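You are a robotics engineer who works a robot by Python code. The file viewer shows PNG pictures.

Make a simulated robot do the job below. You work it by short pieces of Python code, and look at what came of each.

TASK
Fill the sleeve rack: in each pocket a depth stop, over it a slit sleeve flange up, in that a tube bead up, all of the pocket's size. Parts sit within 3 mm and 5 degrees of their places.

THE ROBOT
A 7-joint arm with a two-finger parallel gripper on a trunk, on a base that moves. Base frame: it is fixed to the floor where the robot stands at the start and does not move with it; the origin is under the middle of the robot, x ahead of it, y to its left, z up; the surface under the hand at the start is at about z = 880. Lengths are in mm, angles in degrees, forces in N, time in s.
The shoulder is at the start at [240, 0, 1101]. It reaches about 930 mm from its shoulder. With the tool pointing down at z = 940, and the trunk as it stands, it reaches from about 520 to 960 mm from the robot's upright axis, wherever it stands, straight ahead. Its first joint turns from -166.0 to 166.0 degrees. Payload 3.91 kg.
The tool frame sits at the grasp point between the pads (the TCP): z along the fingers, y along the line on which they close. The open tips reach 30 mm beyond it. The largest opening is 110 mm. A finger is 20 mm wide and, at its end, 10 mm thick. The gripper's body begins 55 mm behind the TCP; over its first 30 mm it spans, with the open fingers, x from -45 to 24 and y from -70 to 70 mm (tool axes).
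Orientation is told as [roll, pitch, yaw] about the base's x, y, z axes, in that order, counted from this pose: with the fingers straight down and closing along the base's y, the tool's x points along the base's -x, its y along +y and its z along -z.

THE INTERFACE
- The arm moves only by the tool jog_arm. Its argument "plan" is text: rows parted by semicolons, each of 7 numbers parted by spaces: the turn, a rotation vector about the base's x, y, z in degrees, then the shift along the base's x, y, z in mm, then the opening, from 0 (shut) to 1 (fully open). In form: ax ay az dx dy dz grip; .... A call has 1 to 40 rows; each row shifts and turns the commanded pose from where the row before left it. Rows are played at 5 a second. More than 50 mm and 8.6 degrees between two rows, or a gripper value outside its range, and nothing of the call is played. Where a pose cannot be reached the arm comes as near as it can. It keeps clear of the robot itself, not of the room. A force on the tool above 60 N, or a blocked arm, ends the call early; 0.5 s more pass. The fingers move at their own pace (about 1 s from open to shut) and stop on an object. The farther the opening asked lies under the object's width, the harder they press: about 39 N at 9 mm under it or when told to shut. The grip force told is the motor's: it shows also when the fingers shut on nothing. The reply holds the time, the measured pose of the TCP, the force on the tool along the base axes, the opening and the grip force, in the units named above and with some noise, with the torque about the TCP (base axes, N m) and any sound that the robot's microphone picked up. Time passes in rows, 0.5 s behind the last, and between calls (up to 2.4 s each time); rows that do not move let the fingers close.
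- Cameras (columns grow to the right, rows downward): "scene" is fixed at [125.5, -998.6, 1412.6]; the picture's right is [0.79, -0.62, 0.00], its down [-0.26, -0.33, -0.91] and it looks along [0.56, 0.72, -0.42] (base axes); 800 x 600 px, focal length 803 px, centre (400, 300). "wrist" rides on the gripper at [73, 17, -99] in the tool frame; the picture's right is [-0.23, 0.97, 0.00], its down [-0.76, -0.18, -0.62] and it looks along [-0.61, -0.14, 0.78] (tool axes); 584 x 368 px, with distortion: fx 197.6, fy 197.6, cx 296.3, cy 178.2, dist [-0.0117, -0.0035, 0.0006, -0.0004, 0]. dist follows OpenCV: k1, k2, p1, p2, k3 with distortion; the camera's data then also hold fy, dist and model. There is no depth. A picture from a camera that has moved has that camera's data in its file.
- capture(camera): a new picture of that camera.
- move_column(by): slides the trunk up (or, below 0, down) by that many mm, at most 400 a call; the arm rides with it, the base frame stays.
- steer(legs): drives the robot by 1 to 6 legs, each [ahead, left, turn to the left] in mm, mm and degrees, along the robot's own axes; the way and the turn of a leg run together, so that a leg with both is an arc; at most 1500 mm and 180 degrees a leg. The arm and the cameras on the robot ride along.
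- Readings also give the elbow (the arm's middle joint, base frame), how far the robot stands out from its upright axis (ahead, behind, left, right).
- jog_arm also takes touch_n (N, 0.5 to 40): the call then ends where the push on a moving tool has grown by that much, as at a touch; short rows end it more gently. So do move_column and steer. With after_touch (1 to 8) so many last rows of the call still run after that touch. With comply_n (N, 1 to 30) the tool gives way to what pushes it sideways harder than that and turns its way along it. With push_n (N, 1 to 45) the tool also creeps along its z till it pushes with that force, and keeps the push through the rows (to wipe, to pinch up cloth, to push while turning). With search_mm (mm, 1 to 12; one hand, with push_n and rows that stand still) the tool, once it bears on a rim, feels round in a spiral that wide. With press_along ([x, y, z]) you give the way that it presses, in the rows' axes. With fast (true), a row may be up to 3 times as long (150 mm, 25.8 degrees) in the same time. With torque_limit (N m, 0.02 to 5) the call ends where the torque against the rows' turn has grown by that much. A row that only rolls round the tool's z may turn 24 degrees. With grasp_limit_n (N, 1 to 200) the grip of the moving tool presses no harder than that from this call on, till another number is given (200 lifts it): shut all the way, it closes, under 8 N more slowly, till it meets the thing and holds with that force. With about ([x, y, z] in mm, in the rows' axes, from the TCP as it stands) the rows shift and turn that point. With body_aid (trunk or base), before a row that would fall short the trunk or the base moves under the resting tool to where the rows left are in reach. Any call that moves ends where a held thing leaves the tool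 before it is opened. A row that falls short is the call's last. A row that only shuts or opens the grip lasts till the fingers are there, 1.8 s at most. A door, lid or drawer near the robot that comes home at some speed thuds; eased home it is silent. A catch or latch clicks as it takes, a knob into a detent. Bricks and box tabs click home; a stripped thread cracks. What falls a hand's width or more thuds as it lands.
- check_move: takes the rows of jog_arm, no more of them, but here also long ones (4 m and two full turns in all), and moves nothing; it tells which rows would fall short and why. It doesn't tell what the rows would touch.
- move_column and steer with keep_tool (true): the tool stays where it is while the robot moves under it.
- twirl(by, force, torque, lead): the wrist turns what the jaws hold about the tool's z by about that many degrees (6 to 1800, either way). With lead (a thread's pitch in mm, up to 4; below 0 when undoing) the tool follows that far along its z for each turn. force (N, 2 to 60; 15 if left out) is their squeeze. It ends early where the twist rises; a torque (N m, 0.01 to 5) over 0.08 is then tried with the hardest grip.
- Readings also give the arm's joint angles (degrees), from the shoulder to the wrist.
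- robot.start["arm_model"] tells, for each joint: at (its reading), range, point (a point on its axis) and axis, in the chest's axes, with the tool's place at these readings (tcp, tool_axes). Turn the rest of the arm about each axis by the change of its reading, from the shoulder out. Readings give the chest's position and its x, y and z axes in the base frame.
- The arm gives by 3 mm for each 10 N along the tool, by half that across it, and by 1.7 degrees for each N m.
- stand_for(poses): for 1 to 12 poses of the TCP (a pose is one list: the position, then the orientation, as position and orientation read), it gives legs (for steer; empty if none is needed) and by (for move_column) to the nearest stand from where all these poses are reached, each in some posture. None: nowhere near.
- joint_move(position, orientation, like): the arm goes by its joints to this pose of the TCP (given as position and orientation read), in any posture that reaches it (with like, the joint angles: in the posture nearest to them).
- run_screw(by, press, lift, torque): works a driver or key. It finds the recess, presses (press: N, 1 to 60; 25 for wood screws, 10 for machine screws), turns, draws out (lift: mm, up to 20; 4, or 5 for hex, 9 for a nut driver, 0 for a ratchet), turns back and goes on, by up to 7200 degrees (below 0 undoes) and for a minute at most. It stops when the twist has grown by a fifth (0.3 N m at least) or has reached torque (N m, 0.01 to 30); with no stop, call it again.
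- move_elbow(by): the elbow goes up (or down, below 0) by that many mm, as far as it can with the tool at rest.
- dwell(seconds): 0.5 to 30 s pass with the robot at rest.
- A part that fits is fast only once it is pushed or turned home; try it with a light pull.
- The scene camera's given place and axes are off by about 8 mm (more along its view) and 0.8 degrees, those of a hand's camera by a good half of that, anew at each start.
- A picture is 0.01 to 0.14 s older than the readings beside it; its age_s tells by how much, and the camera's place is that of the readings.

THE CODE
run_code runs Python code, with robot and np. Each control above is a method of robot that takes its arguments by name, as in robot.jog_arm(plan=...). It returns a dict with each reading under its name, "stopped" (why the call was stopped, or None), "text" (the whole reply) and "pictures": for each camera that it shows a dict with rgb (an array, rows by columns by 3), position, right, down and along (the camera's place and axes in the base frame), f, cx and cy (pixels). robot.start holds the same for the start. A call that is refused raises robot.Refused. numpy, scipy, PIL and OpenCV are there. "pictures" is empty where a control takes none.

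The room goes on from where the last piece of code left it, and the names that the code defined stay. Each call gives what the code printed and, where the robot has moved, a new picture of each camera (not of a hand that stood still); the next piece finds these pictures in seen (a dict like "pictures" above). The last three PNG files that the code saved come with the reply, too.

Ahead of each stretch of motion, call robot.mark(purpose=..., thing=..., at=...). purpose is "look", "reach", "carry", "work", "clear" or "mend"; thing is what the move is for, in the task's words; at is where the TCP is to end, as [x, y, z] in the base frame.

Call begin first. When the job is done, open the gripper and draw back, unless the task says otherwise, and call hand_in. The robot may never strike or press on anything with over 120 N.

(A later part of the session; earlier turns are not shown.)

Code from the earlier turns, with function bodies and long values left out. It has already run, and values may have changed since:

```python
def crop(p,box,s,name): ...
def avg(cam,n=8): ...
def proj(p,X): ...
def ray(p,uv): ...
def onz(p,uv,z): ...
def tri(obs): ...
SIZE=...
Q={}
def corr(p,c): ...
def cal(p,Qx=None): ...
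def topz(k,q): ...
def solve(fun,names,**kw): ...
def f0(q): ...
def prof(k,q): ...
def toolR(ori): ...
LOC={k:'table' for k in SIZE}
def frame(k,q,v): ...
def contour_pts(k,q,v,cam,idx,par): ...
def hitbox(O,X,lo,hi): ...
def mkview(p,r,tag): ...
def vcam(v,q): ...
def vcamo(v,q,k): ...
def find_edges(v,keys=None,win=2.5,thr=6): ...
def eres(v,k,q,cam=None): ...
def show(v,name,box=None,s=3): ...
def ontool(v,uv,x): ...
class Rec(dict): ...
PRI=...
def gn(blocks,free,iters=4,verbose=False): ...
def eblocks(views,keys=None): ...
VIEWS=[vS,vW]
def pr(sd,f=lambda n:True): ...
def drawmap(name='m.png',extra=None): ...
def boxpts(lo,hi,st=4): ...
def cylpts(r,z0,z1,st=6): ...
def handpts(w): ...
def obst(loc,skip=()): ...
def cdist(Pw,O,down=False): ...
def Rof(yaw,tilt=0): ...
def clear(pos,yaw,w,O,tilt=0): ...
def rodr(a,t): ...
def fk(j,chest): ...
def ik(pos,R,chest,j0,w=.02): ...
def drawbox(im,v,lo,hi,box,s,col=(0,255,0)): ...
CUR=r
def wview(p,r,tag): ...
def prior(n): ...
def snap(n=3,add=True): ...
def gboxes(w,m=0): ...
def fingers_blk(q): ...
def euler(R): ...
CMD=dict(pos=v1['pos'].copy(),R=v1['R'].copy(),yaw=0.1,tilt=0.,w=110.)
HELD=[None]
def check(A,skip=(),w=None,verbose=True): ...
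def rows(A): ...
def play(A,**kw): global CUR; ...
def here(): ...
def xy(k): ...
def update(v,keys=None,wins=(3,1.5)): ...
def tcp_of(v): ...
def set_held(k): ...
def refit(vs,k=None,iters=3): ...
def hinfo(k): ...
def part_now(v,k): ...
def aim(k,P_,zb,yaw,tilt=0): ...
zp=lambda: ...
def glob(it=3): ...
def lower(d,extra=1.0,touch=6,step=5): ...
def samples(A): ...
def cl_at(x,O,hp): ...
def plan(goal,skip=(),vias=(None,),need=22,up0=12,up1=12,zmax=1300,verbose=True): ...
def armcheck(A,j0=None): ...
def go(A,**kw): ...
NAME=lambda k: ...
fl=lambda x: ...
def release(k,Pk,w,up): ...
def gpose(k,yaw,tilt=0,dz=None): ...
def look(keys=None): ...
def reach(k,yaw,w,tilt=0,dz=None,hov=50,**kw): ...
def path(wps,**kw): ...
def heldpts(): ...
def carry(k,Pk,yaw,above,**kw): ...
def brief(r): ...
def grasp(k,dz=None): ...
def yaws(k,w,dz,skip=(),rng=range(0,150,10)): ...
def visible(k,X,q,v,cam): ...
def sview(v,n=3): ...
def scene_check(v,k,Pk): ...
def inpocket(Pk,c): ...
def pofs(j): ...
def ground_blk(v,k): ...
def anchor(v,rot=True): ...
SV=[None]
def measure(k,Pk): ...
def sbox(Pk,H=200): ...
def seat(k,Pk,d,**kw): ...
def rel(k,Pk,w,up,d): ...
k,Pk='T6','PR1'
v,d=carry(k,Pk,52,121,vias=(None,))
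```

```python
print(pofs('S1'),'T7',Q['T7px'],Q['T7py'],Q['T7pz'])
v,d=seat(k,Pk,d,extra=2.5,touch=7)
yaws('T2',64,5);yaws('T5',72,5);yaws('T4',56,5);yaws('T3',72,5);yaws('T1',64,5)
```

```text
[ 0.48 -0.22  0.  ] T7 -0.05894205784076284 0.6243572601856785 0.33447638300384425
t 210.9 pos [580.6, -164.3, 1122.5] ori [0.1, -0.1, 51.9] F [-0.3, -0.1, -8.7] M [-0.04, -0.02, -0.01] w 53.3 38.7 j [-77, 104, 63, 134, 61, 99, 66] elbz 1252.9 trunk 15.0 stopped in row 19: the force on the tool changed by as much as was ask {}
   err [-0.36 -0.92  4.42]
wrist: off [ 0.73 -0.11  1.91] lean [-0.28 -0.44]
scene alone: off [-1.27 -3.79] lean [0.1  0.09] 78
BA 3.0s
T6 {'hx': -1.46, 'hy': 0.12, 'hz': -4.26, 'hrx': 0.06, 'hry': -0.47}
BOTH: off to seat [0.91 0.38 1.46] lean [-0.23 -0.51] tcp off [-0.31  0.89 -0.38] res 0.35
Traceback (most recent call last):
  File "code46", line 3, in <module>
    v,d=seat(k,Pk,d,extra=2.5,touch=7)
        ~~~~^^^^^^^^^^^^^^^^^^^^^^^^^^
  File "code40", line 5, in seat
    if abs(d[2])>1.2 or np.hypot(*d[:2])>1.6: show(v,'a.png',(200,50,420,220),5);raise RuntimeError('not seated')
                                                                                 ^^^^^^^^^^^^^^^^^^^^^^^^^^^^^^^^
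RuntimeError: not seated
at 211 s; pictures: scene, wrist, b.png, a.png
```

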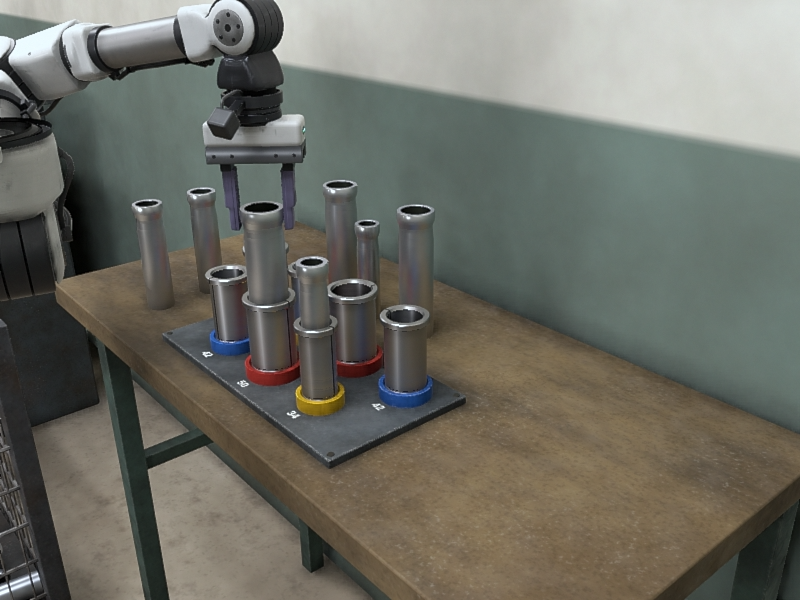

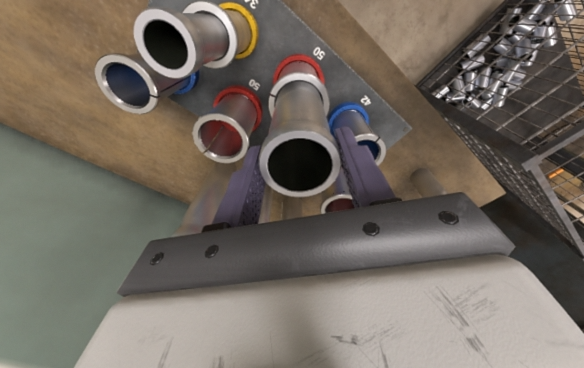

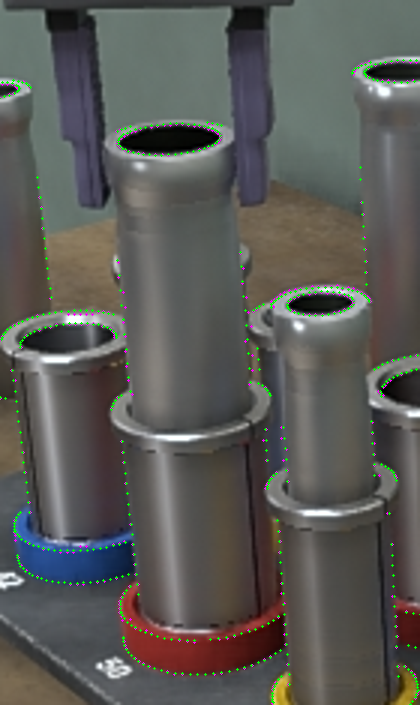

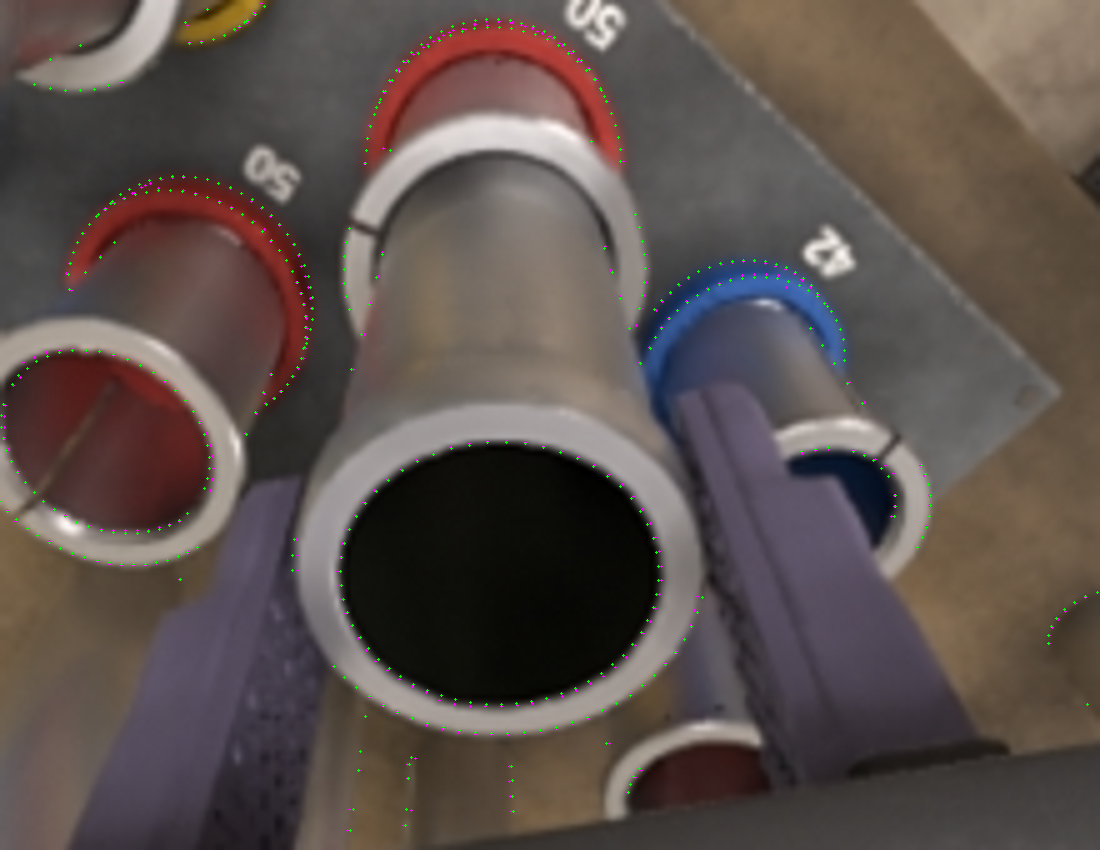

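```python
def seat(k,Pk,d,**kw):
    t=pofs(inpocket(Pk,'S'))
    r=lower((d-t)*[.78,.78,1],**kw);v,d=measure(k,Pk);show(SV[0],'b.png',sbox(Pk,210),3)
    if abs(d[2])>2.2 or np.hypot(*d[:2])>2: show(v,'a.png',(200,50,420,220),5);raise RuntimeError('not seated')
    return v,d
yaws('T2',64,5);yaws('T5',72,5);yaws('T4',56,5);yaws('T3',72,5);yaws('T1',64,5)
rel(k,Pk,68,38,d*.3)
k,Pk='T2','PB2'
v=reach(k,48,68,dz=5,hov=42)
v=grasp(k,5)
assert abs(CUR['grip_width']-45.4)<3 and abs(Q[k+'hx'])<3
s=sview(v);find_edges(s,win=2);VIEWS.append(s);glob(2);print({n:round(Q[n],2) for n in Q if n[0]=='T' and n[-2:] in('px','py','pz')})
h=aim(k,Pk,zp()+121,50);A=plan((*h,50,0,0));armcheck(A);print(robot.check_move(plan=rows(A))['text'])
```

```text
T2 0:63 10:62 20:56 30:50 40:42 50:35 60:28 70:24 80:22 90:23 100:22 110:22 120:25 130:30 140:36
T5 0:33 10:34 20:33 30:34 40:38 50:43 60:49 70:57 80:64 90:70 100:75 110:68 120:62 130:55 140:48
T4 0:10 10:10 20:12 30:16 40:21 50:23 60:23 70:24 80:25 90:25 100:24 110:23 120:23 130:20 140:14
T3 0:22 10:21 20:24 30:28 40:34 50:41 60:48 70:54 80:60 90:58 100:52 110:46 120:39 130:32 140:26
T1 0:63 10:62 20:56 30:50 40:42 50:35 60:28 70:24 80:22 90:23 100:22 110:22 120:25 130:30 140:36
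t 212.7 pos [579.4, -162.9, 1159.4] ori [0.1, -0.1, 51.9] F [-0.5, 0.0, 0.3] M [-0.01, -0.03, -0.03] w 68.1 0.0 j [-77, 106, 58, 130, 57, 102, 67] elbz 1271.1 trunk 15.0  {}
   err [-0.89  0.51 -0.72]
way [[580.0, -163.0, 1172.0], [656.0, 172.0, 1108.0], [656.0, 172.0, 1096.0]] ends [(18.8, 999), (23.8, 999)]
rows 11 hand clearance (17.1, 'T6') row 0 held (999, None) row 0
arm axis clearance (202.1, 'T1') ik err 0.0 end joints [-90.  94.  72.  93.  85. 108. 128.]
t 215.1 pos [654.8, 173.8, 1096.7] ori [-0.4, 0.0, 48.3] F [0.0, -0.4, -0.1] M [-0.01, -0.03, 0.03] w 68.1 0.0 j [-92, 103, 80, 93, 76, 99, 129] elbz 1238.1 trunk 15.0  {}
   err [-1.2   1.75  0.62]
BA 6.2s
BA 2.8s
part moved in fit by [0.   0.03] tcp off [-0.6   0.73  2.17] res 0.22 97
grasp clearance (35.8, 'T1')
rows 4 hand clearance (35.8, 'T1') row 3 held (999, None) row 0
t 217.5 pos [656.2, 171.2, 1052.5] ori [-0.1, -0.1, 48.0] F [-0.1, -0.2, -0.5] M [0.03, 0.0, 0.0] w 45.2 39.1 j [-93, 100, 83, 96, 80, 96, 128] elbz 1216.8 trunk 15.0  {}
   err [ 0.2  -0.88 -1.55]
T2 {'hx': 1.06, 'hy': 0.07, 'hz': -3.75, 'hrx': 0.11, 'hry': -0.09}
res 0.22 108 shift [0.18 0.13]
BA 6.4s
{'T7px': 0.08, 'T7py': 0.92, 'T7pz': 0.72, 'T6px': 0.12, 'T6py': -0.05, 'T6pz': 0.63}
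way [[655.0, 171.0, 1200.0], [674.0, -320.0, 1199.0], [674.0, -320.0, 1187.0]] ends [(38.3, 46.7), (98.4, 11.2)]
rows 18 hand clearance (38.5, 'T1') row 0 held (11.2, 'S7') row 17
arm axis clearance (204.3, 'T1') ik err 0.0 end joints [-47. 122.  74. 109.  55.  93.  63.]
every row is in reach
at 218 s; pictures: scene, wrist
```

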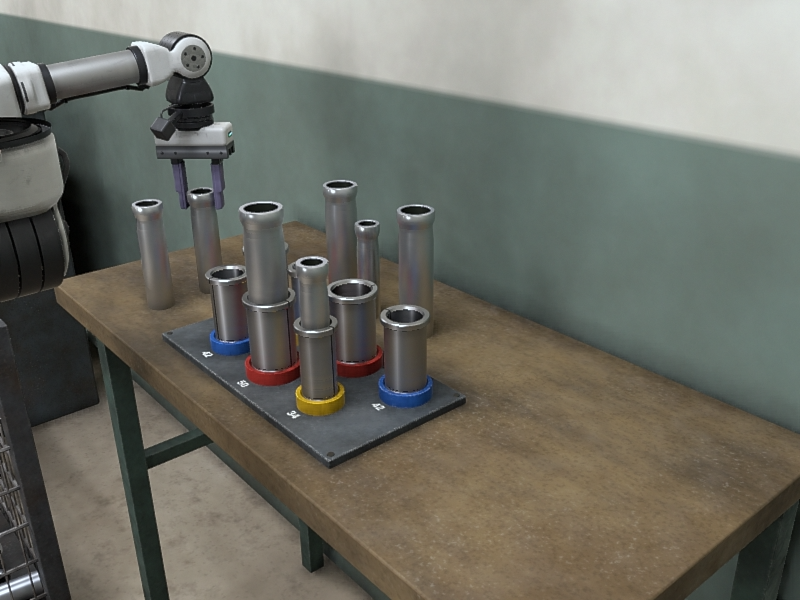

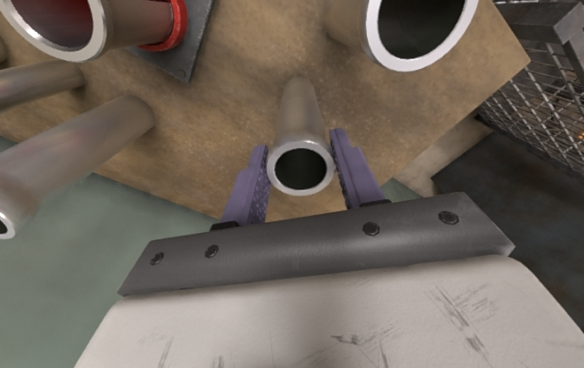

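```python
v,d=carry(k,Pk,50,121);assert np.hypot(*d[:2])<3.5
v,d=seat(k,Pk,d,extra=1.5,touch=7)
```

```text
way [[655.0, 171.0, 1200.0], [674.0, -320.0, 1199.0], [674.0, -320.0, 1187.0]] ends [(38.3, 46.7), (98.4, 11.2)]
rows 18 hand clearance (38.5, 'T1') row 0 held (11.2, 'S7') row 17
arm axis clearance (204.3, 'T1') ik err 0.0 end joints [-47. 122.  74. 109.  55.  93.  63.]
t 221.7 pos [674.5, -319.8, 1186.3] ori [0.0, -0.1, 50.0] F [-1.4, 0.7, -6.4] M [-0.04, -0.03, 0.04] w 45.2 38.9 j [-45, 116, 70, 109, 59, 99, 59] elbz 1318.6 trunk 15.0  {}
   err [ 0.5  -0.04 -0.22]
wrist: off [-0.01  0.61 85.38] lean [-0.01 -0.2 ]
scene alone: off [-0.39  0.39] lean [ 0.28 -0.04] 108
BA 3.3s
T2 {'hx': 1.08, 'hy': 0.07, 'hz': -3.67, 'hrx': 0.21, 'hry': -0.08}
BOTH: off to seat [-0.04  0.61 85.39] lean [ 0.03 -0.19] tcp off [ 0.06  0.25 -1.01] res 0.14
t 225.9 pos [675.4, -320.1, 1100.6] ori [-0.1, 0.1, 49.9] F [-2.0, -0.9, -4.3] M [-0.08, 0.12, -0.04] w 45.2 39.0 j [-45, 110, 78, 116, 67, 92, 56] elbz 1282.1 trunk 15.0  {}
   err [ 1.03 -0.01  1.98]
wrist: off [ 0.86 -0.1   0.87] lean [-0.03 -0.1 ]
scene alone: off [ 0.03 -0.91] lean [0.31 0.14] 77
BA 3.5s
T2 {'hx': 1.11, 'hy': 0.08, 'hz': -3.7, 'hrx': 0.11, 'hry': -0.08}
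BOTH: off to seat [ 0.72 -0.22  0.86] lean [ 0.03 -0.06] tcp off [0.43 0.13 2.38] res 0.15
at 226 s; pictures: scene, wrist, b.png
```

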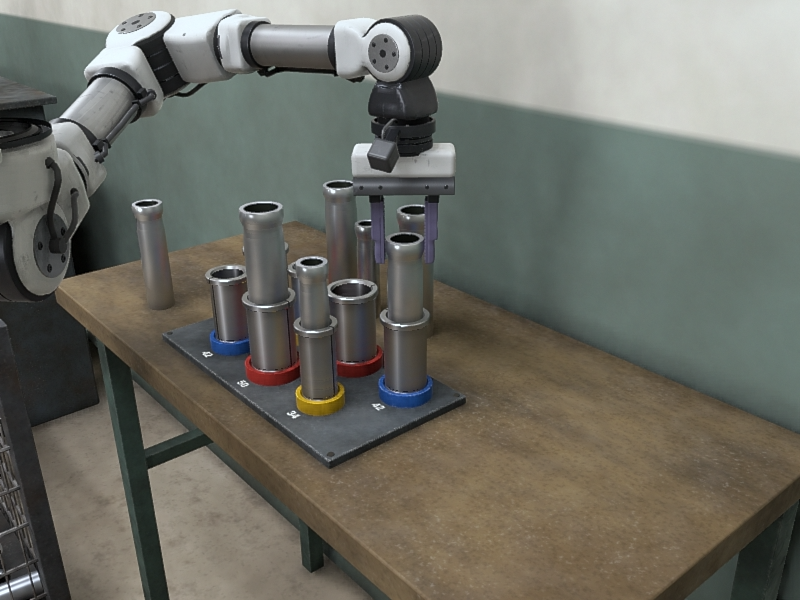

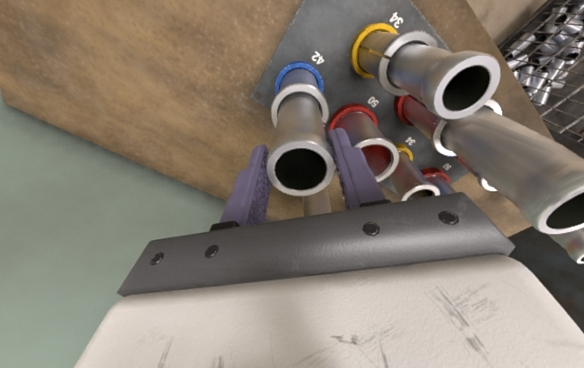

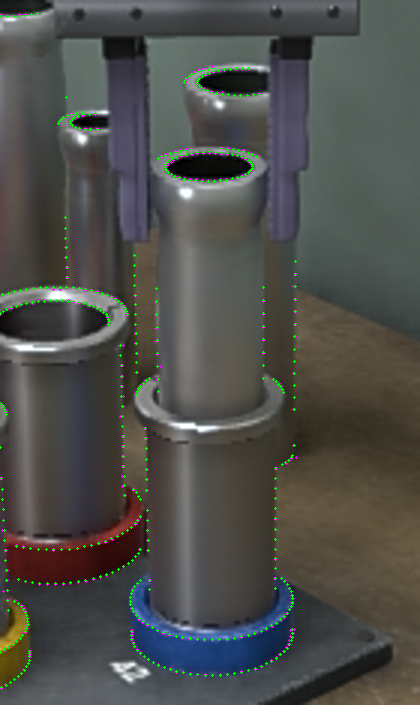

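```python
rel(k,Pk,72,38,d*.5)
k,Pk='T5','PR3'
v=reach(k,55,72,dz=5,hov=42)
v=grasp(k,5)
assert abs(CUR['grip_width']-53.4)<3 and abs(Q[k+'hx'])<3
v,d=carry(k,Pk,55,121);assert np.hypot(*d[:2])<3.5
print('clearance at seat',clear(aim(k,Pk,zp()+Q['Dh'],55),55,70,obst(LOC)))
v,d=seat(k,Pk,d,extra=1.5,touch=7)
```

```text
t 227.6 pos [675.1, -320.2, 1136.0] ori [-0.1, 0.1, 49.9] F [0.2, 0.4, 0.2] M [-0.02, -0.02, 0.0] w 72.2 0.1 j [-45, 112, 74, 113, 64, 95, 57] elbz 1297.3 trunk 15.0  {}
   err [ 0.3  -0.24 -3.  ]
way [[675.0, -320.0, 1151.0], [810.0, -177.0, 1128.0], [810.0, -177.0, 1116.0]] ends [(20.7, 999), (22.9, 999)]
rows 8 hand clearance (19.1, 'T2') row 0 held (999, None) row 0
arm axis clearance (187.7, 'T6') ik err 0.0 end joints [-50. 107.  81.  91.  73.  98.  82.]
t 229.7 pos [807.9, -176.7, 1114.8] ori [0.2, 0.2, 54.8] F [1.2, -0.3, -0.4] M [0.0, 0.0, 0.03] w 72.2 0.0 j [-50, 107, 82, 91, 73, 98, 82] elbz 1257.2 trunk 15.0  {}
   err [-2.11  0.47 -1.11]
BA 6.2s
BA 3.2s
part moved in fit by [-0.02 -0.01] tcp off [-1.2   0.93 -0.9 ] res 0.22 105
grasp clearance (45.9, 'T4')
rows 4 hand clearance (45.9, 'T4') row 3 held (999, None) row 0
t 232.0 pos [810.1, -177.8, 1072.7] ori [-0.2, 0.1, 55.3] F [1.2, 0.8, 0.4] M [-0.15, -0.03, 0.02] w 53.2 39.3 j [-50, 104, 84, 93, 76, 94, 80] elbz 1243.1 trunk 15.0  {}
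   err [ 0.11 -0.62 -1.23]
T5 {'hx': -0.44, 'hy': 0.18, 'hz': -3.1, 'hrx': 0.14, 'hry': -0.39}
res 0.27 117 shift [-0.06  0.09]
way [[810.0, -177.0, 1204.0], [672.0, -215.0, 1218.0], [672.0, -215.0, 1206.0]] ends [(49.8, 51.0), (74.8, 11.1)]
rows 10 hand clearance (49.9, 'T4') row 0 held (11.1, 'S6') row 9
arm axis clearance (182.2, 'T6') ik err 0.0 end joints [-61. 115.  65. 110.  58. 102.  66.]
t 234.5 pos [672.6, -214.2, 1205.9] ori [-0.2, 0.2, 55.3] F [0.5, 0.7, -9.3] M [0.02, 0.02, 0.01] w 53.1 38.8 j [-61, 115, 65, 110, 57, 102, 66] elbz 1316.0 trunk 15.0  {}
   err [0.26 0.51 0.31]
wrist: off [ 0.31 -0.21 87.44] lean [-0.15 -0.15]
scene alone: off [-0.93 -2.05] lean [0.07 0.04] 120
BA 3.5s
T5 {'hx': -0.3, 'hy': 0.12, 'hz': -3.27, 'hrx': 0.19, 'hry': -0.33}
BOTH: off to seat [ 0.43 -0.21 87.19] lean [-0.07 -0.08] tcp off [0.45 0.78 1.19] res 0.23
clearance at seat (29.0, 'T6')
t 239.0 pos [673.8, -213.8, 1119.7] ori [-0.1, 0.2, 55.3] F [-1.2, 0.4, -5.0] M [0.05, 0.09, -0.02] w 53.1 39.0 j [-61, 109, 73, 118, 65, 95, 64] elbz 1276.0 trunk 16.0 stopped in row 20: the force on the tool changed by as much as was ask {}
   err [ 1.2  -0.48  1.61]
wrist: off [0.59 0.44 1.24] lean [-0.11 -0.24]
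scene alone: off [-1.49 -1.95] lean [0.39 0.27] 75
BA 3.4s
T5 {'hx': -0.32, 'hy': 0.15, 'hz': -3.24, 'hrx': 0.12, 'hry': -0.45}
BOTH: off to seat [0.46 0.45 1.09] lean [-0.03 -0.21] tcp off [-0.81  0.09  0.95] res 0.24
at 239 s; pictures: scene, wrist, b.png
```

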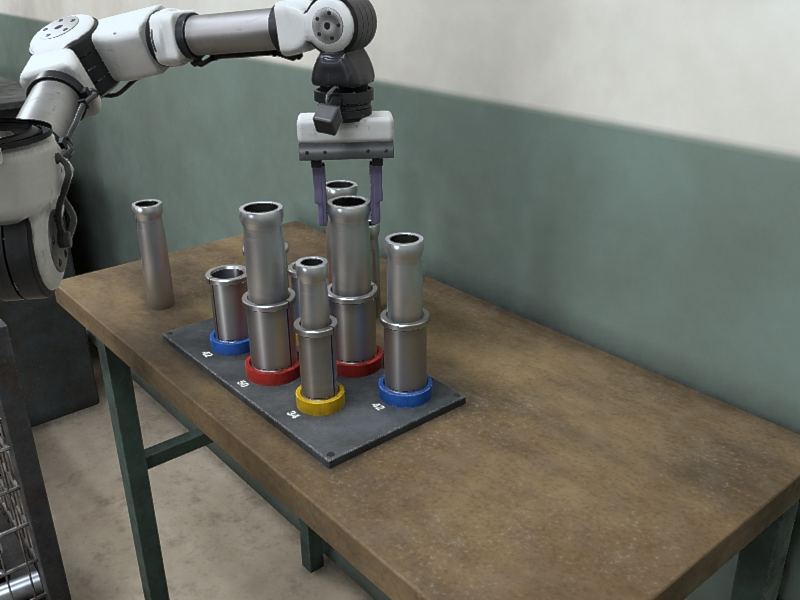

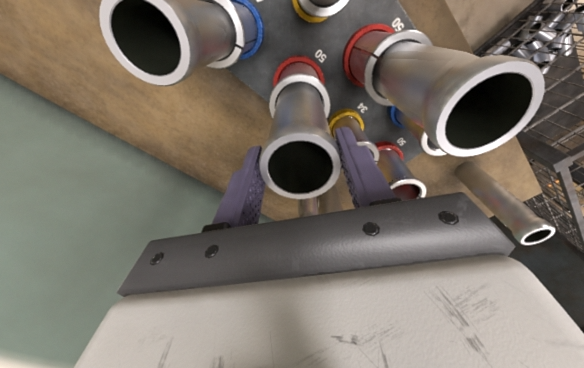

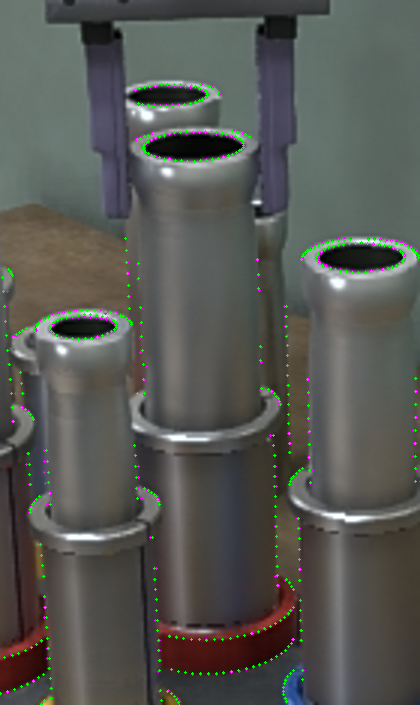

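```python
rel(k,Pk,68,38,d*.5)
k,Pk='T4','PY2'
v=reach(k,60,56,dz=5,hov=42)
v=grasp(k,5)
assert abs(CUR['grip_width']-37.3)<3 and abs(Q[k+'hx'])<3
cs=clear(aim(k,Pk,zp()+Q['Dh'],60),60,54,obst(LOC));print('clearance at seat',cs);assert cs[0]>15
v,d=carry(k,Pk,60,121);assert np.hypot(*d[:2])<3.5
v,d=seat(k,Pk,d,extra=1.5,touch=6)
```

```text
t 240.6 pos [672.1, -215.1, 1160.5] ori [-0.2, 0.3, 55.2] F [0.8, -0.4, -0.3] M [-0.02, 0.03, -0.04] w 68.2 0.0 j [-61, 111, 69, 115, 62, 99, 65] elbz 1292.3 trunk 16.0  {}
   err [-0.89 -1.39  1.85]
way [[673.0, -214.0, 1186.0], [795.0, -83.0, 1088.0], [795.0, -83.0, 1076.0]] ends [(17.6, 999), (22.9, 999)]
rows 9 hand clearance (16.8, 'T5') row 0 held (999, None) row 0
arm axis clearance (205.0, 'T1') ik err 0.0 end joints [-61. 103.  83.  94.  77.  96.  85.]
t 242.8 pos [795.8, -83.8, 1077.6] ori [0.1, 0.1, 60.2] F [0.6, 0.6, 0.9] M [0.03, 0.06, -0.01] w 56.3 0.1 j [-61, 102, 82, 94, 77, 97, 85] elbz 1231.1 trunk 16.0  {}
   err [ 0.44 -1.1   1.66]
BA 6.7s
BA 3.5s
part moved in fit by [-0.01 -0.01] tcp off [-1.12 -1.71  1.36] res 0.18 72
grasp clearance (23.1, 'T3')
rows 4 hand clearance (23.1, 'T3') row 3 held (999, None) row 0
t 245.0 pos [797.2, -82.7, 1033.5] ori [0.0, 0.0, 60.2] F [0.2, -0.5, -0.1] M [0.0, 0.0, -0.05] w 37.2 38.8 j [-61, 99, 86, 95, 80, 94, 85] elbz 1212.2 trunk 16.0  {}
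   err [ 1.85  0.01 -0.41]
T4 {'hx': -1.45, 'hy': 0.15, 'hz': -4.46, 'hrx': 0.01, 'hry': -0.14}
res 0.18 81 shift [ 0.36 -0.36]
clearance at seat (43.4, 'T5')
way [[797.0, -82.0, 1135.0], [671.0, -108.0, 1194.0], [671.0, -108.0, 1167.0]] ends [(22.6, 35.9), (62.5, 11.3)]
rows 9 hand clearance (26.8, 'T3') row 0 held (11.3, 'S4') row 8
arm axis clearance (184.1, 'T3') ik err 0.0 end joints [-74. 108.  67. 113.  63. 103.  74.]
t 247.2 pos [669.4, -108.1, 1166.2] ori [0.1, 0.1, 60.2] F [-0.8, 0.0, -4.0] M [-0.01, 0.02, 0.03] w 37.2 38.9 j [-74, 109, 68, 113, 63, 102, 75] elbz 1283.0 trunk 16.0  {}
   err [-1.34 -0.39 -0.73]
wrist: off [-2.07  0.2  86.11] lean [ 0.13 -0.13]
scene alone: off [-3.92 -2.29] lean [0.61 0.  ] 76
BA 3.6s
T4 {'hx': -1.38, 'hy': 0.11, 'hz': -4.54, 'hrx': 0.24, 'hry': -0.06}
BOTH: off to seat [-1.82  0.47 85.71] lean [ 0.25 -0.1 ] tcp off [-1.1   0.51 -0.35] res 0.17
t 251.8 pos [672.4, -108.3, 1081.8] ori [0.0, 0.1, 60.2] F [0.0, -0.5, -2.0] M [0.0, 0.03, -0.04] w 37.2 38.5 j [-75, 103, 76, 119, 72, 96, 73] elbz 1239.9 trunk 16.0 stopped in row 19: the force on the tool changed by as much as was ask {}
   err [ 0.99 -0.55  2.43]
wrist: off [ 1.51 -0.35  1.25] lean [-0.07 -0.14]
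scene alone: off [-0.35 -2.62] lean [0.6  0.46] 40
BA 3.7s
T4 {'hx': -1.4, 'hy': 0.11, 'hz': -4.51, 'hrx': 0.09, 'hry': -0.08}
BOTH: off to seat [ 1.41 -0.24  1.04] lean [ 0.04 -0.07] tcp off [-0.06  0.46  0.1 ] res 0.12
at 252 s; pictures: scene, wrist, b.png
```

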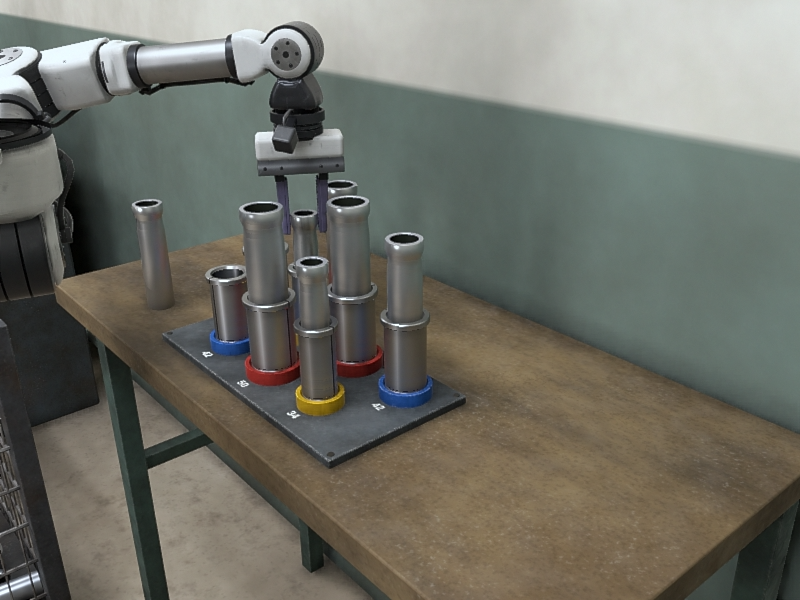

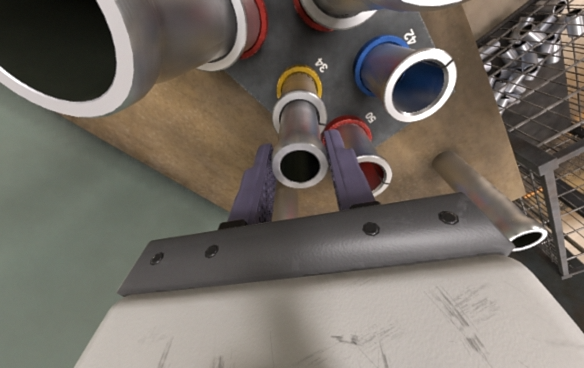

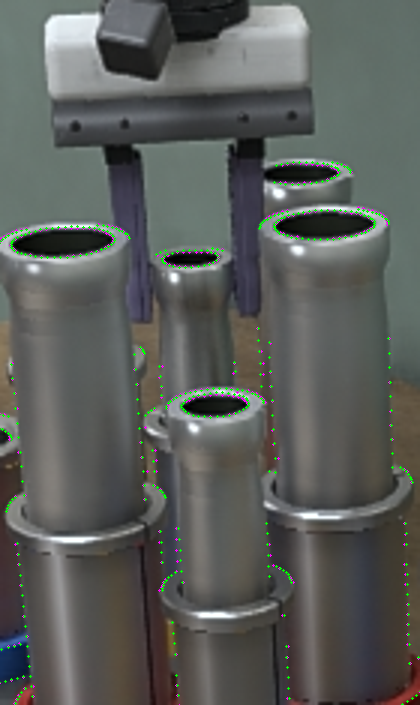

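```python
rel(k,Pk,70,38,d*.5)
k,Pk='T3','PR2'
v=reach(k,57,70,dz=5,hov=42)
v=grasp(k,5)
assert abs(CUR['grip_width']-53.3)<3 and abs(Q[k+'hx'])<3
cs=clear(aim(k,Pk,zp()+Q['Dh'],55),55,70,obst(LOC));print('clearance at seat',cs);assert cs[0]>15
v,d=carry(k,Pk,55,121);assert np.hypot(*d[:2])<3.5
v,d=seat(k,Pk,d,extra=1.5,touch=7)
```

```text
t 253.6 pos [673.1, -108.9, 1119.9] ori [0.0, 0.0, 60.2] F [-0.4, -0.6, 0.2] M [0.03, -0.02, 0.0] w 70.1 0.1 j [-74, 106, 72, 116, 68, 98, 74] elbz 1260.2 trunk 16.0  {}
   err [ 0.76 -1.06  0.  ]
way [[672.0, -108.0, 1132.0], [805.0, -2.0, 1128.0], [805.0, -2.0, 1116.0]] ends [(23.0, 999), (22.5, 999)]
rows 7 hand clearance (18.9, 'T3') row 6 held (999, None) row 0
arm axis clearance (215.4, 'T1') ik err 0.0 end joints [-64. 104.  80.  83.  77. 101. 101.]
t 255.3 pos [806.4, -2.2, 1114.7] ori [-0.1, 0.0, 57.1] F [-0.6, -0.3, 0.5] M [-0.01, -0.01, -0.04] w 70.1 0.0 j [-63, 104, 80, 83, 78, 101, 101] elbz 1243.7 trunk 16.0  {}
   err [ 1.83  0.03 -1.21]
BA 6.1s
BA 3.3s
part moved in fit by [-0.02 -0.01] tcp off [ 1.44  0.07 -0.78] res 0.21 112
grasp clearance (75.0, 'S3')
rows 4 hand clearance (75.0, 'S3') row 3 held (999, None) row 0
t 257.5 pos [803.1, -3.0, 1074.8] ori [-0.1, -0.2, 57.1] F [1.9, 0.2, 0.0] M [-0.01, 0.04, -0.02] w 53.6 39.1 j [-64, 101, 82, 86, 80, 98, 99] elbz 1222.7 trunk 16.0  {}
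   err [-1.45 -0.76  0.89]
T3 {'hx': 0.26, 'hy': 0.2, 'hz': -5.12, 'hrx': -0.05, 'hry': -0.03}
res 0.16 119 shift [-0.59  0.27]
clearance at seat (59.3, 'T4')
way [[804.0, -3.0, 1206.0], [668.0, -4.0, 1220.0], [668.0, -4.0, 1208.0]] ends [(80.7, 73.5), (120.8, 11.3)]
rows 10 hand clearance (80.6, 'S3') row 0 held (11.3, 'S3') row 9
arm axis clearance (198.7, 'T1') ik err 0.0 end joints [-82. 108.  64. 103.  65. 109.  96.]
t 259.9 pos [668.5, -3.8, 1206.1] ori [0.0, -0.3, 55.2] F [-0.8, -0.3, -9.5] M [0.02, 0.01, 0.0] w 53.6 39.3 j [-82, 108, 64, 103, 65, 109, 96] elbz 1281.3 trunk 16.0  {}
   err [ 0.95  0.   -1.5 ]
wrist: off [ 0.86  1.24 84.75] lean [-0.25 -0.24]
scene alone: off [-0.65 -1.81] lean [0.21 0.49] 70
BA 3.8s
T3 {'hx': 0.35, 'hy': 0.16, 'hz': -5.17, 'hrx': -0.08, 'hry': 0.02}
BOTH: off to seat [ 1.06  1.13 84.83] lean [-0.19 -0.19] tcp off [ 0.51  0.41 -1.23] res 0.14
t 264.0 pos [667.4, -3.5, 1121.8] ori [0.0, -0.3, 55.2] F [-0.1, -0.4, -2.9] M [0.0, 0.04, 0.02] w 53.6 39.4 j [-85, 105, 73, 111, 70, 99, 95] elbz 1257.2 trunk 16.0  {}
   err [0.4  0.82 1.76]
wrist: off [-0.24  0.75  1.07] lean [-0.14 -0.23]
scene alone: off [-1.89 -2.93] lean [0.29 0.56] 47
BA 3.9s
T3 {'hx': 0.4, 'hy': 0.16, 'hz': -5.28, 'hrx': -0.09, 'hry': 0.05}
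BOTH: off to seat [-0.16  0.56  0.98] lean [-0.13 -0.15] tcp off [0.04 0.45 2.57] res 0.13
at 264 s; pictures: scene, wrist, b.png
```

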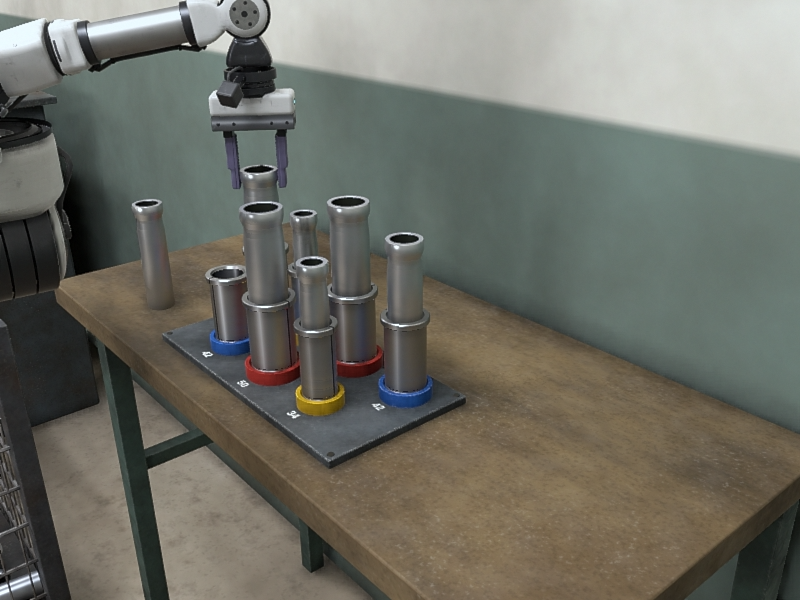

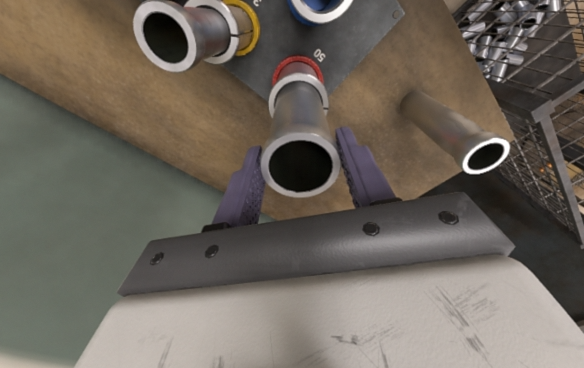

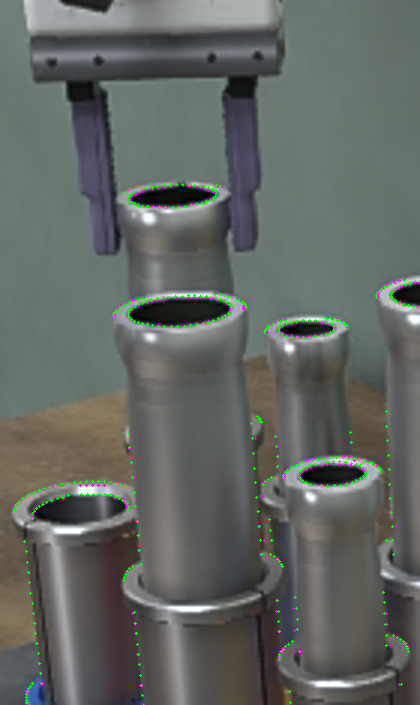

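```python
rel(k,Pk,68,38,d*.5)
k,Pk='T1','PB1'
v=reach(k,55,68,dz=5,hov=42)
v=grasp(k,5)
assert abs(CUR['grip_width']-45.3)<3 and abs(Q[k+'hx'])<3
cs=clear(aim(k,Pk,zp()+Q['Dh'],55),55,70,obst(LOC));print('clearance at seat',cs);assert cs[0]>15
v,d=carry(k,Pk,55,121);assert np.hypot(*d[:2])<3.5
v,d=seat(k,Pk,d,extra=1.5,touch=7)
```

```text
t 266.1 pos [665.6, -5.5, 1158.6] ori [0.0, -0.2, 55.2] F [-0.1, 0.5, 0.9] M [-0.02, -0.01, 0.0] w 68.3 0.0 j [-84, 108, 70, 108, 67, 102, 96] elbz 1275.7 trunk 15.0  {}
   err [-1.44 -1.63 -2.01]
way [[667.0, -4.0, 1173.0], [564.0, 166.0, 1153.0], [564.0, 166.0, 1096.0]] ends [(19.5, 999), (23.8, 999)]
rows 9 hand clearance (17.1, 'T3') row 0 held (999, None) row 0
arm axis clearance (237.8, 'T1') ik err 0.0 end joints [-106.   97.   73.  107.   78.  104.  121.]
t 268.2 pos [561.5, 167.6, 1093.4] ori [-0.2, -0.2, 55.2] F [-0.4, 0.2, 1.1] M [-0.04, -0.03, 0.01] w 68.3 0.1 j [-108, 103, 78, 107, 74, 98, 123] elbz 1242.6 trunk 15.0  {}
   err [-2.05  1.77 -2.65]
BA 7.2s
BA 3.8s
part moved in fit by [ 0.01 -0.  ] tcp off [-2.09  1.78 -1.21] res 0.19 104
grasp clearance (110.5, 'T3')
rows 4 hand clearance (110.5, 'T3') row 2 held (999, None) row 0
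t 270.4 pos [564.1, 163.7, 1053.2] ori [-0.2, -0.2, 55.2] F [-0.7, -0.1, 0.3] M [-0.03, -0.01, -0.01] w 45.3 39.0 j [-108, 100, 81, 110, 77, 94, 122] elbz 1223.5 trunk 15.0  {}
   err [ 0.54 -2.13 -0.82]
T1 {'hx': 0.6, 'hy': 0.13, 'hz': -4.85, 'hrx': 0.42, 'hry': 0.0}
res 0.21 117 shift [ 0.54 -0.75]
clearance at seat (41.1, 'T4')
way [[564.0, 164.0, 1081.0], [578.0, -59.0, 1229.0], [578.0, -59.0, 1187.0]] ends [(108.7, 999), (68.4, 11.2)]
rows 11 hand clearance (46.2, 'T3') row 5 held (11.2, 'S2') row 10
arm axis clearance (228.1, 'T3') ik err 0.0 end joints [-99. 118.  62. 123.  51.  95.  92.]
t 273.0 pos [579.1, -61.3, 1186.2] ori [-0.2, -0.1, 55.2] F [-0.7, 0.7, -5.9] M [0.0, 0.0, -0.03] w 45.3 39.6 j [-93, 110, 59, 123, 56, 103, 86] elbz 1289.4 trunk 15.0  {}
   err [ 1.52 -1.99 -1.24]
wrist: off [ 2.21 -0.4  85.37] lean [ 0.14 -0.42]
scene alone: off [ 1.83 -1.42] lean [ 0.2  -0.05] 88
BA 3.8s
T1 {'hx': 0.73, 'hy': 0.1, 'hz': -4.97, 'hrx': 0.51, 'hry': -0.18}
BOTH: off to seat [ 2.22 -0.34 85.31] lean [ 0.16 -0.39] tcp off [ 1.58 -0.87 -0.68] res 0.12
t 277.3 pos [575.9, -59.4, 1101.4] ori [-0.4, -0.2, 55.3] F [0.6, 0.1, -3.1] M [-0.02, -0.1, 0.0] w 45.3 38.6 j [-94, 103, 68, 131, 65, 97, 84] elbz 1248.6 trunk 15.0  {}
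   err [-1.78  0.42  1.45]
wrist: off [ 0.39 -0.26  0.99] lean [-0.19 -0.14]
scene alone: off [-0.82 -3.3 ] lean [0.09 0.55] 58
BA 3.9s
T1 {'hx': 0.7, 'hy': 0.11, 'hz': -4.97, 'hrx': 0.33, 'hry': 0.05}
BOTH: off to seat [ 0.42 -0.32  0.78] lean [-0.17 -0.07] tcp off [-1.32  0.62  2.25] res 0.14
at 277 s; pictures: scene, wrist, b.png
```

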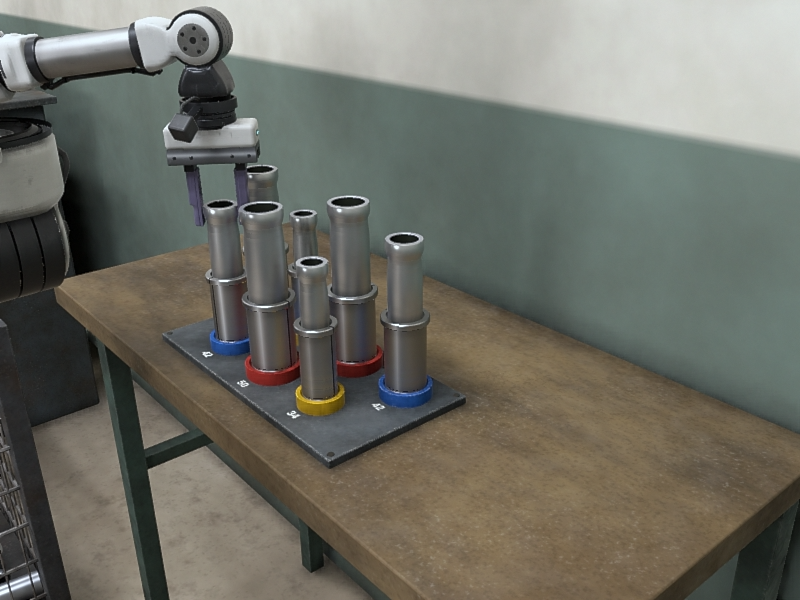

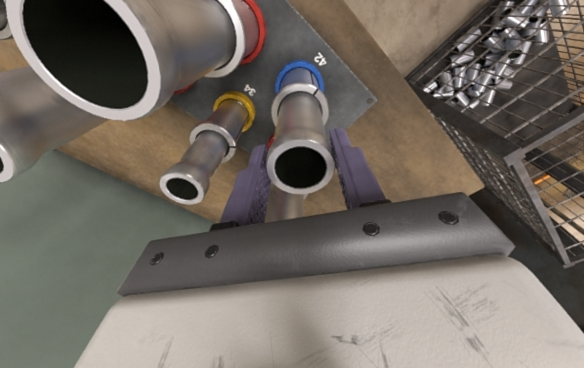

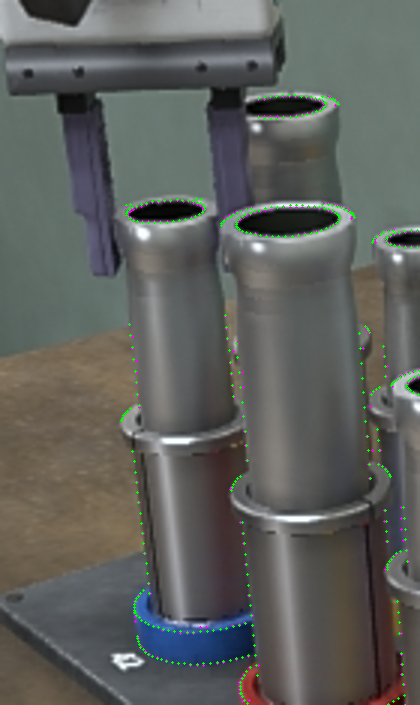

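```python
c=here();HELD[0]=None;LOC[k]=Pk;Q.update({k+'px':0.,k+'py':0.,k+'pz':0.});PRI[k+'pz']=(0,3.)
o=c.copy();o[5]=70;CMD['w']=70
A=path([(c[0],c[1],1205,55,0,70,30),(535,-50,1240,10,0,110)]);m=check(A)
assert m>8
robot.mark(purpose='clear',thing='tube 42',at=[535,-50,1240])
go(np.vstack([o,A]))
v=snap(5);update(v);s=sview(v,5);find_edges(s,win=3)
for j in SIZE:
    if j[0] in 'ST':
        for n in('px','py','pz'): PRI[j+n]=(0,5.)
for win in(3,1.5):
    find_edges(s,win=win);find_edges(v,win=win)
    sd=gn(eblocks([v,s]),lambda n:n.startswith(v['tag']+'_') or (n[0] in 'ST' and n[-2:] in('px','py','pz')),3)
for P_ in [j for j in SIZE if j[0]=='P']:
    print(P_,SIZE[P_],[(j,SIZE[j],[round(Q[j+n],1) for n in('px','py','pz')],round(sd.get(j+'pz',-1),1)) for j in (inpocket(P_,c_) for c_ in 'DST')])
show(s,'a.png',(150,140,480,480),3.5);show(v,'b.png',(60,0,460,260),3.2)
```

```text
rows 12 hand clearance (11.8, 'T1') row 0 held (999, None) row 0
arm axis clearance (204.3, 'T1') ik err 0.0 end joints [-96. 108.  48. 121.  50. 113. 129.]
t 280.6 pos [535.6, -50.0, 1238.0] ori [-0.2, 0.0, 10.0] F [-0.7, 0.0, -0.9] M [-0.02, 0.01, 0.03] w 110.0 0.1 j [-98, 110, 49, 121, 50, 110, 132] elbz 1295.8 trunk 15.0  {}
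   err [ 0.6  0.  -2. ]
PB1 42 [('Db1', 42, [0.2, -0.5, -0.2], -1), ('S2', 42, [0.6, 0.4, -0.4], 0.3), ('T1', 42, [0.4, 0.2, 0.6], 0.1)]
PR1 50 [('Dr2', 50, [-0.2, -0.5, -0.4], -1), ('S1', 50, [0.4, -0.1, -0.3], 0.2), ('T6', 50, [0.1, 0.2, 0.7], 0.1)]
PY1 34 [('Dy2', 34, [-0.3, 0.0, -0.3], -1), ('S5', 34, [0.1, 0.8, -0.4], 0.2), ('T7', 34, [-0.0, 0.9, 0.7], 0.1)]
PR2 50 [('Dr1', 50, [-0.5, 0.4, -0.3], -1), ('S3', 50, [-1.4, -0.4, 2.3], 1.8), ('T3', 50, [0.1, 0.3, 0.6], 0.2)]
PY2 34 [('Dy1', 34, [-0.5, -0.2, -0.3], -1), ('S4', 34, [0.6, -0.3, -0.4], 0.4), ('T4', 34, [0.9, -0.5, 0.7], 0.1)]
PR3 50 [('Dr3', 50, [0.0, -0.5, -0.2], -1), ('S6', 50, [-0.2, 0.5, -1.0], 0.6), ('T5', 50, [1.5, 2.4, 0.0], 1.2)]
PB2 42 [('Db2', 42, [0.3, -0.1, -0.3], -1), ('S7', 42, [0.4, -0.2, -1.0], 0.6), ('T2', 42, [0.7, -0.1, 0.6], 0.1)]
at 281 s; pictures: scene, wrist, a.png, b.png
```

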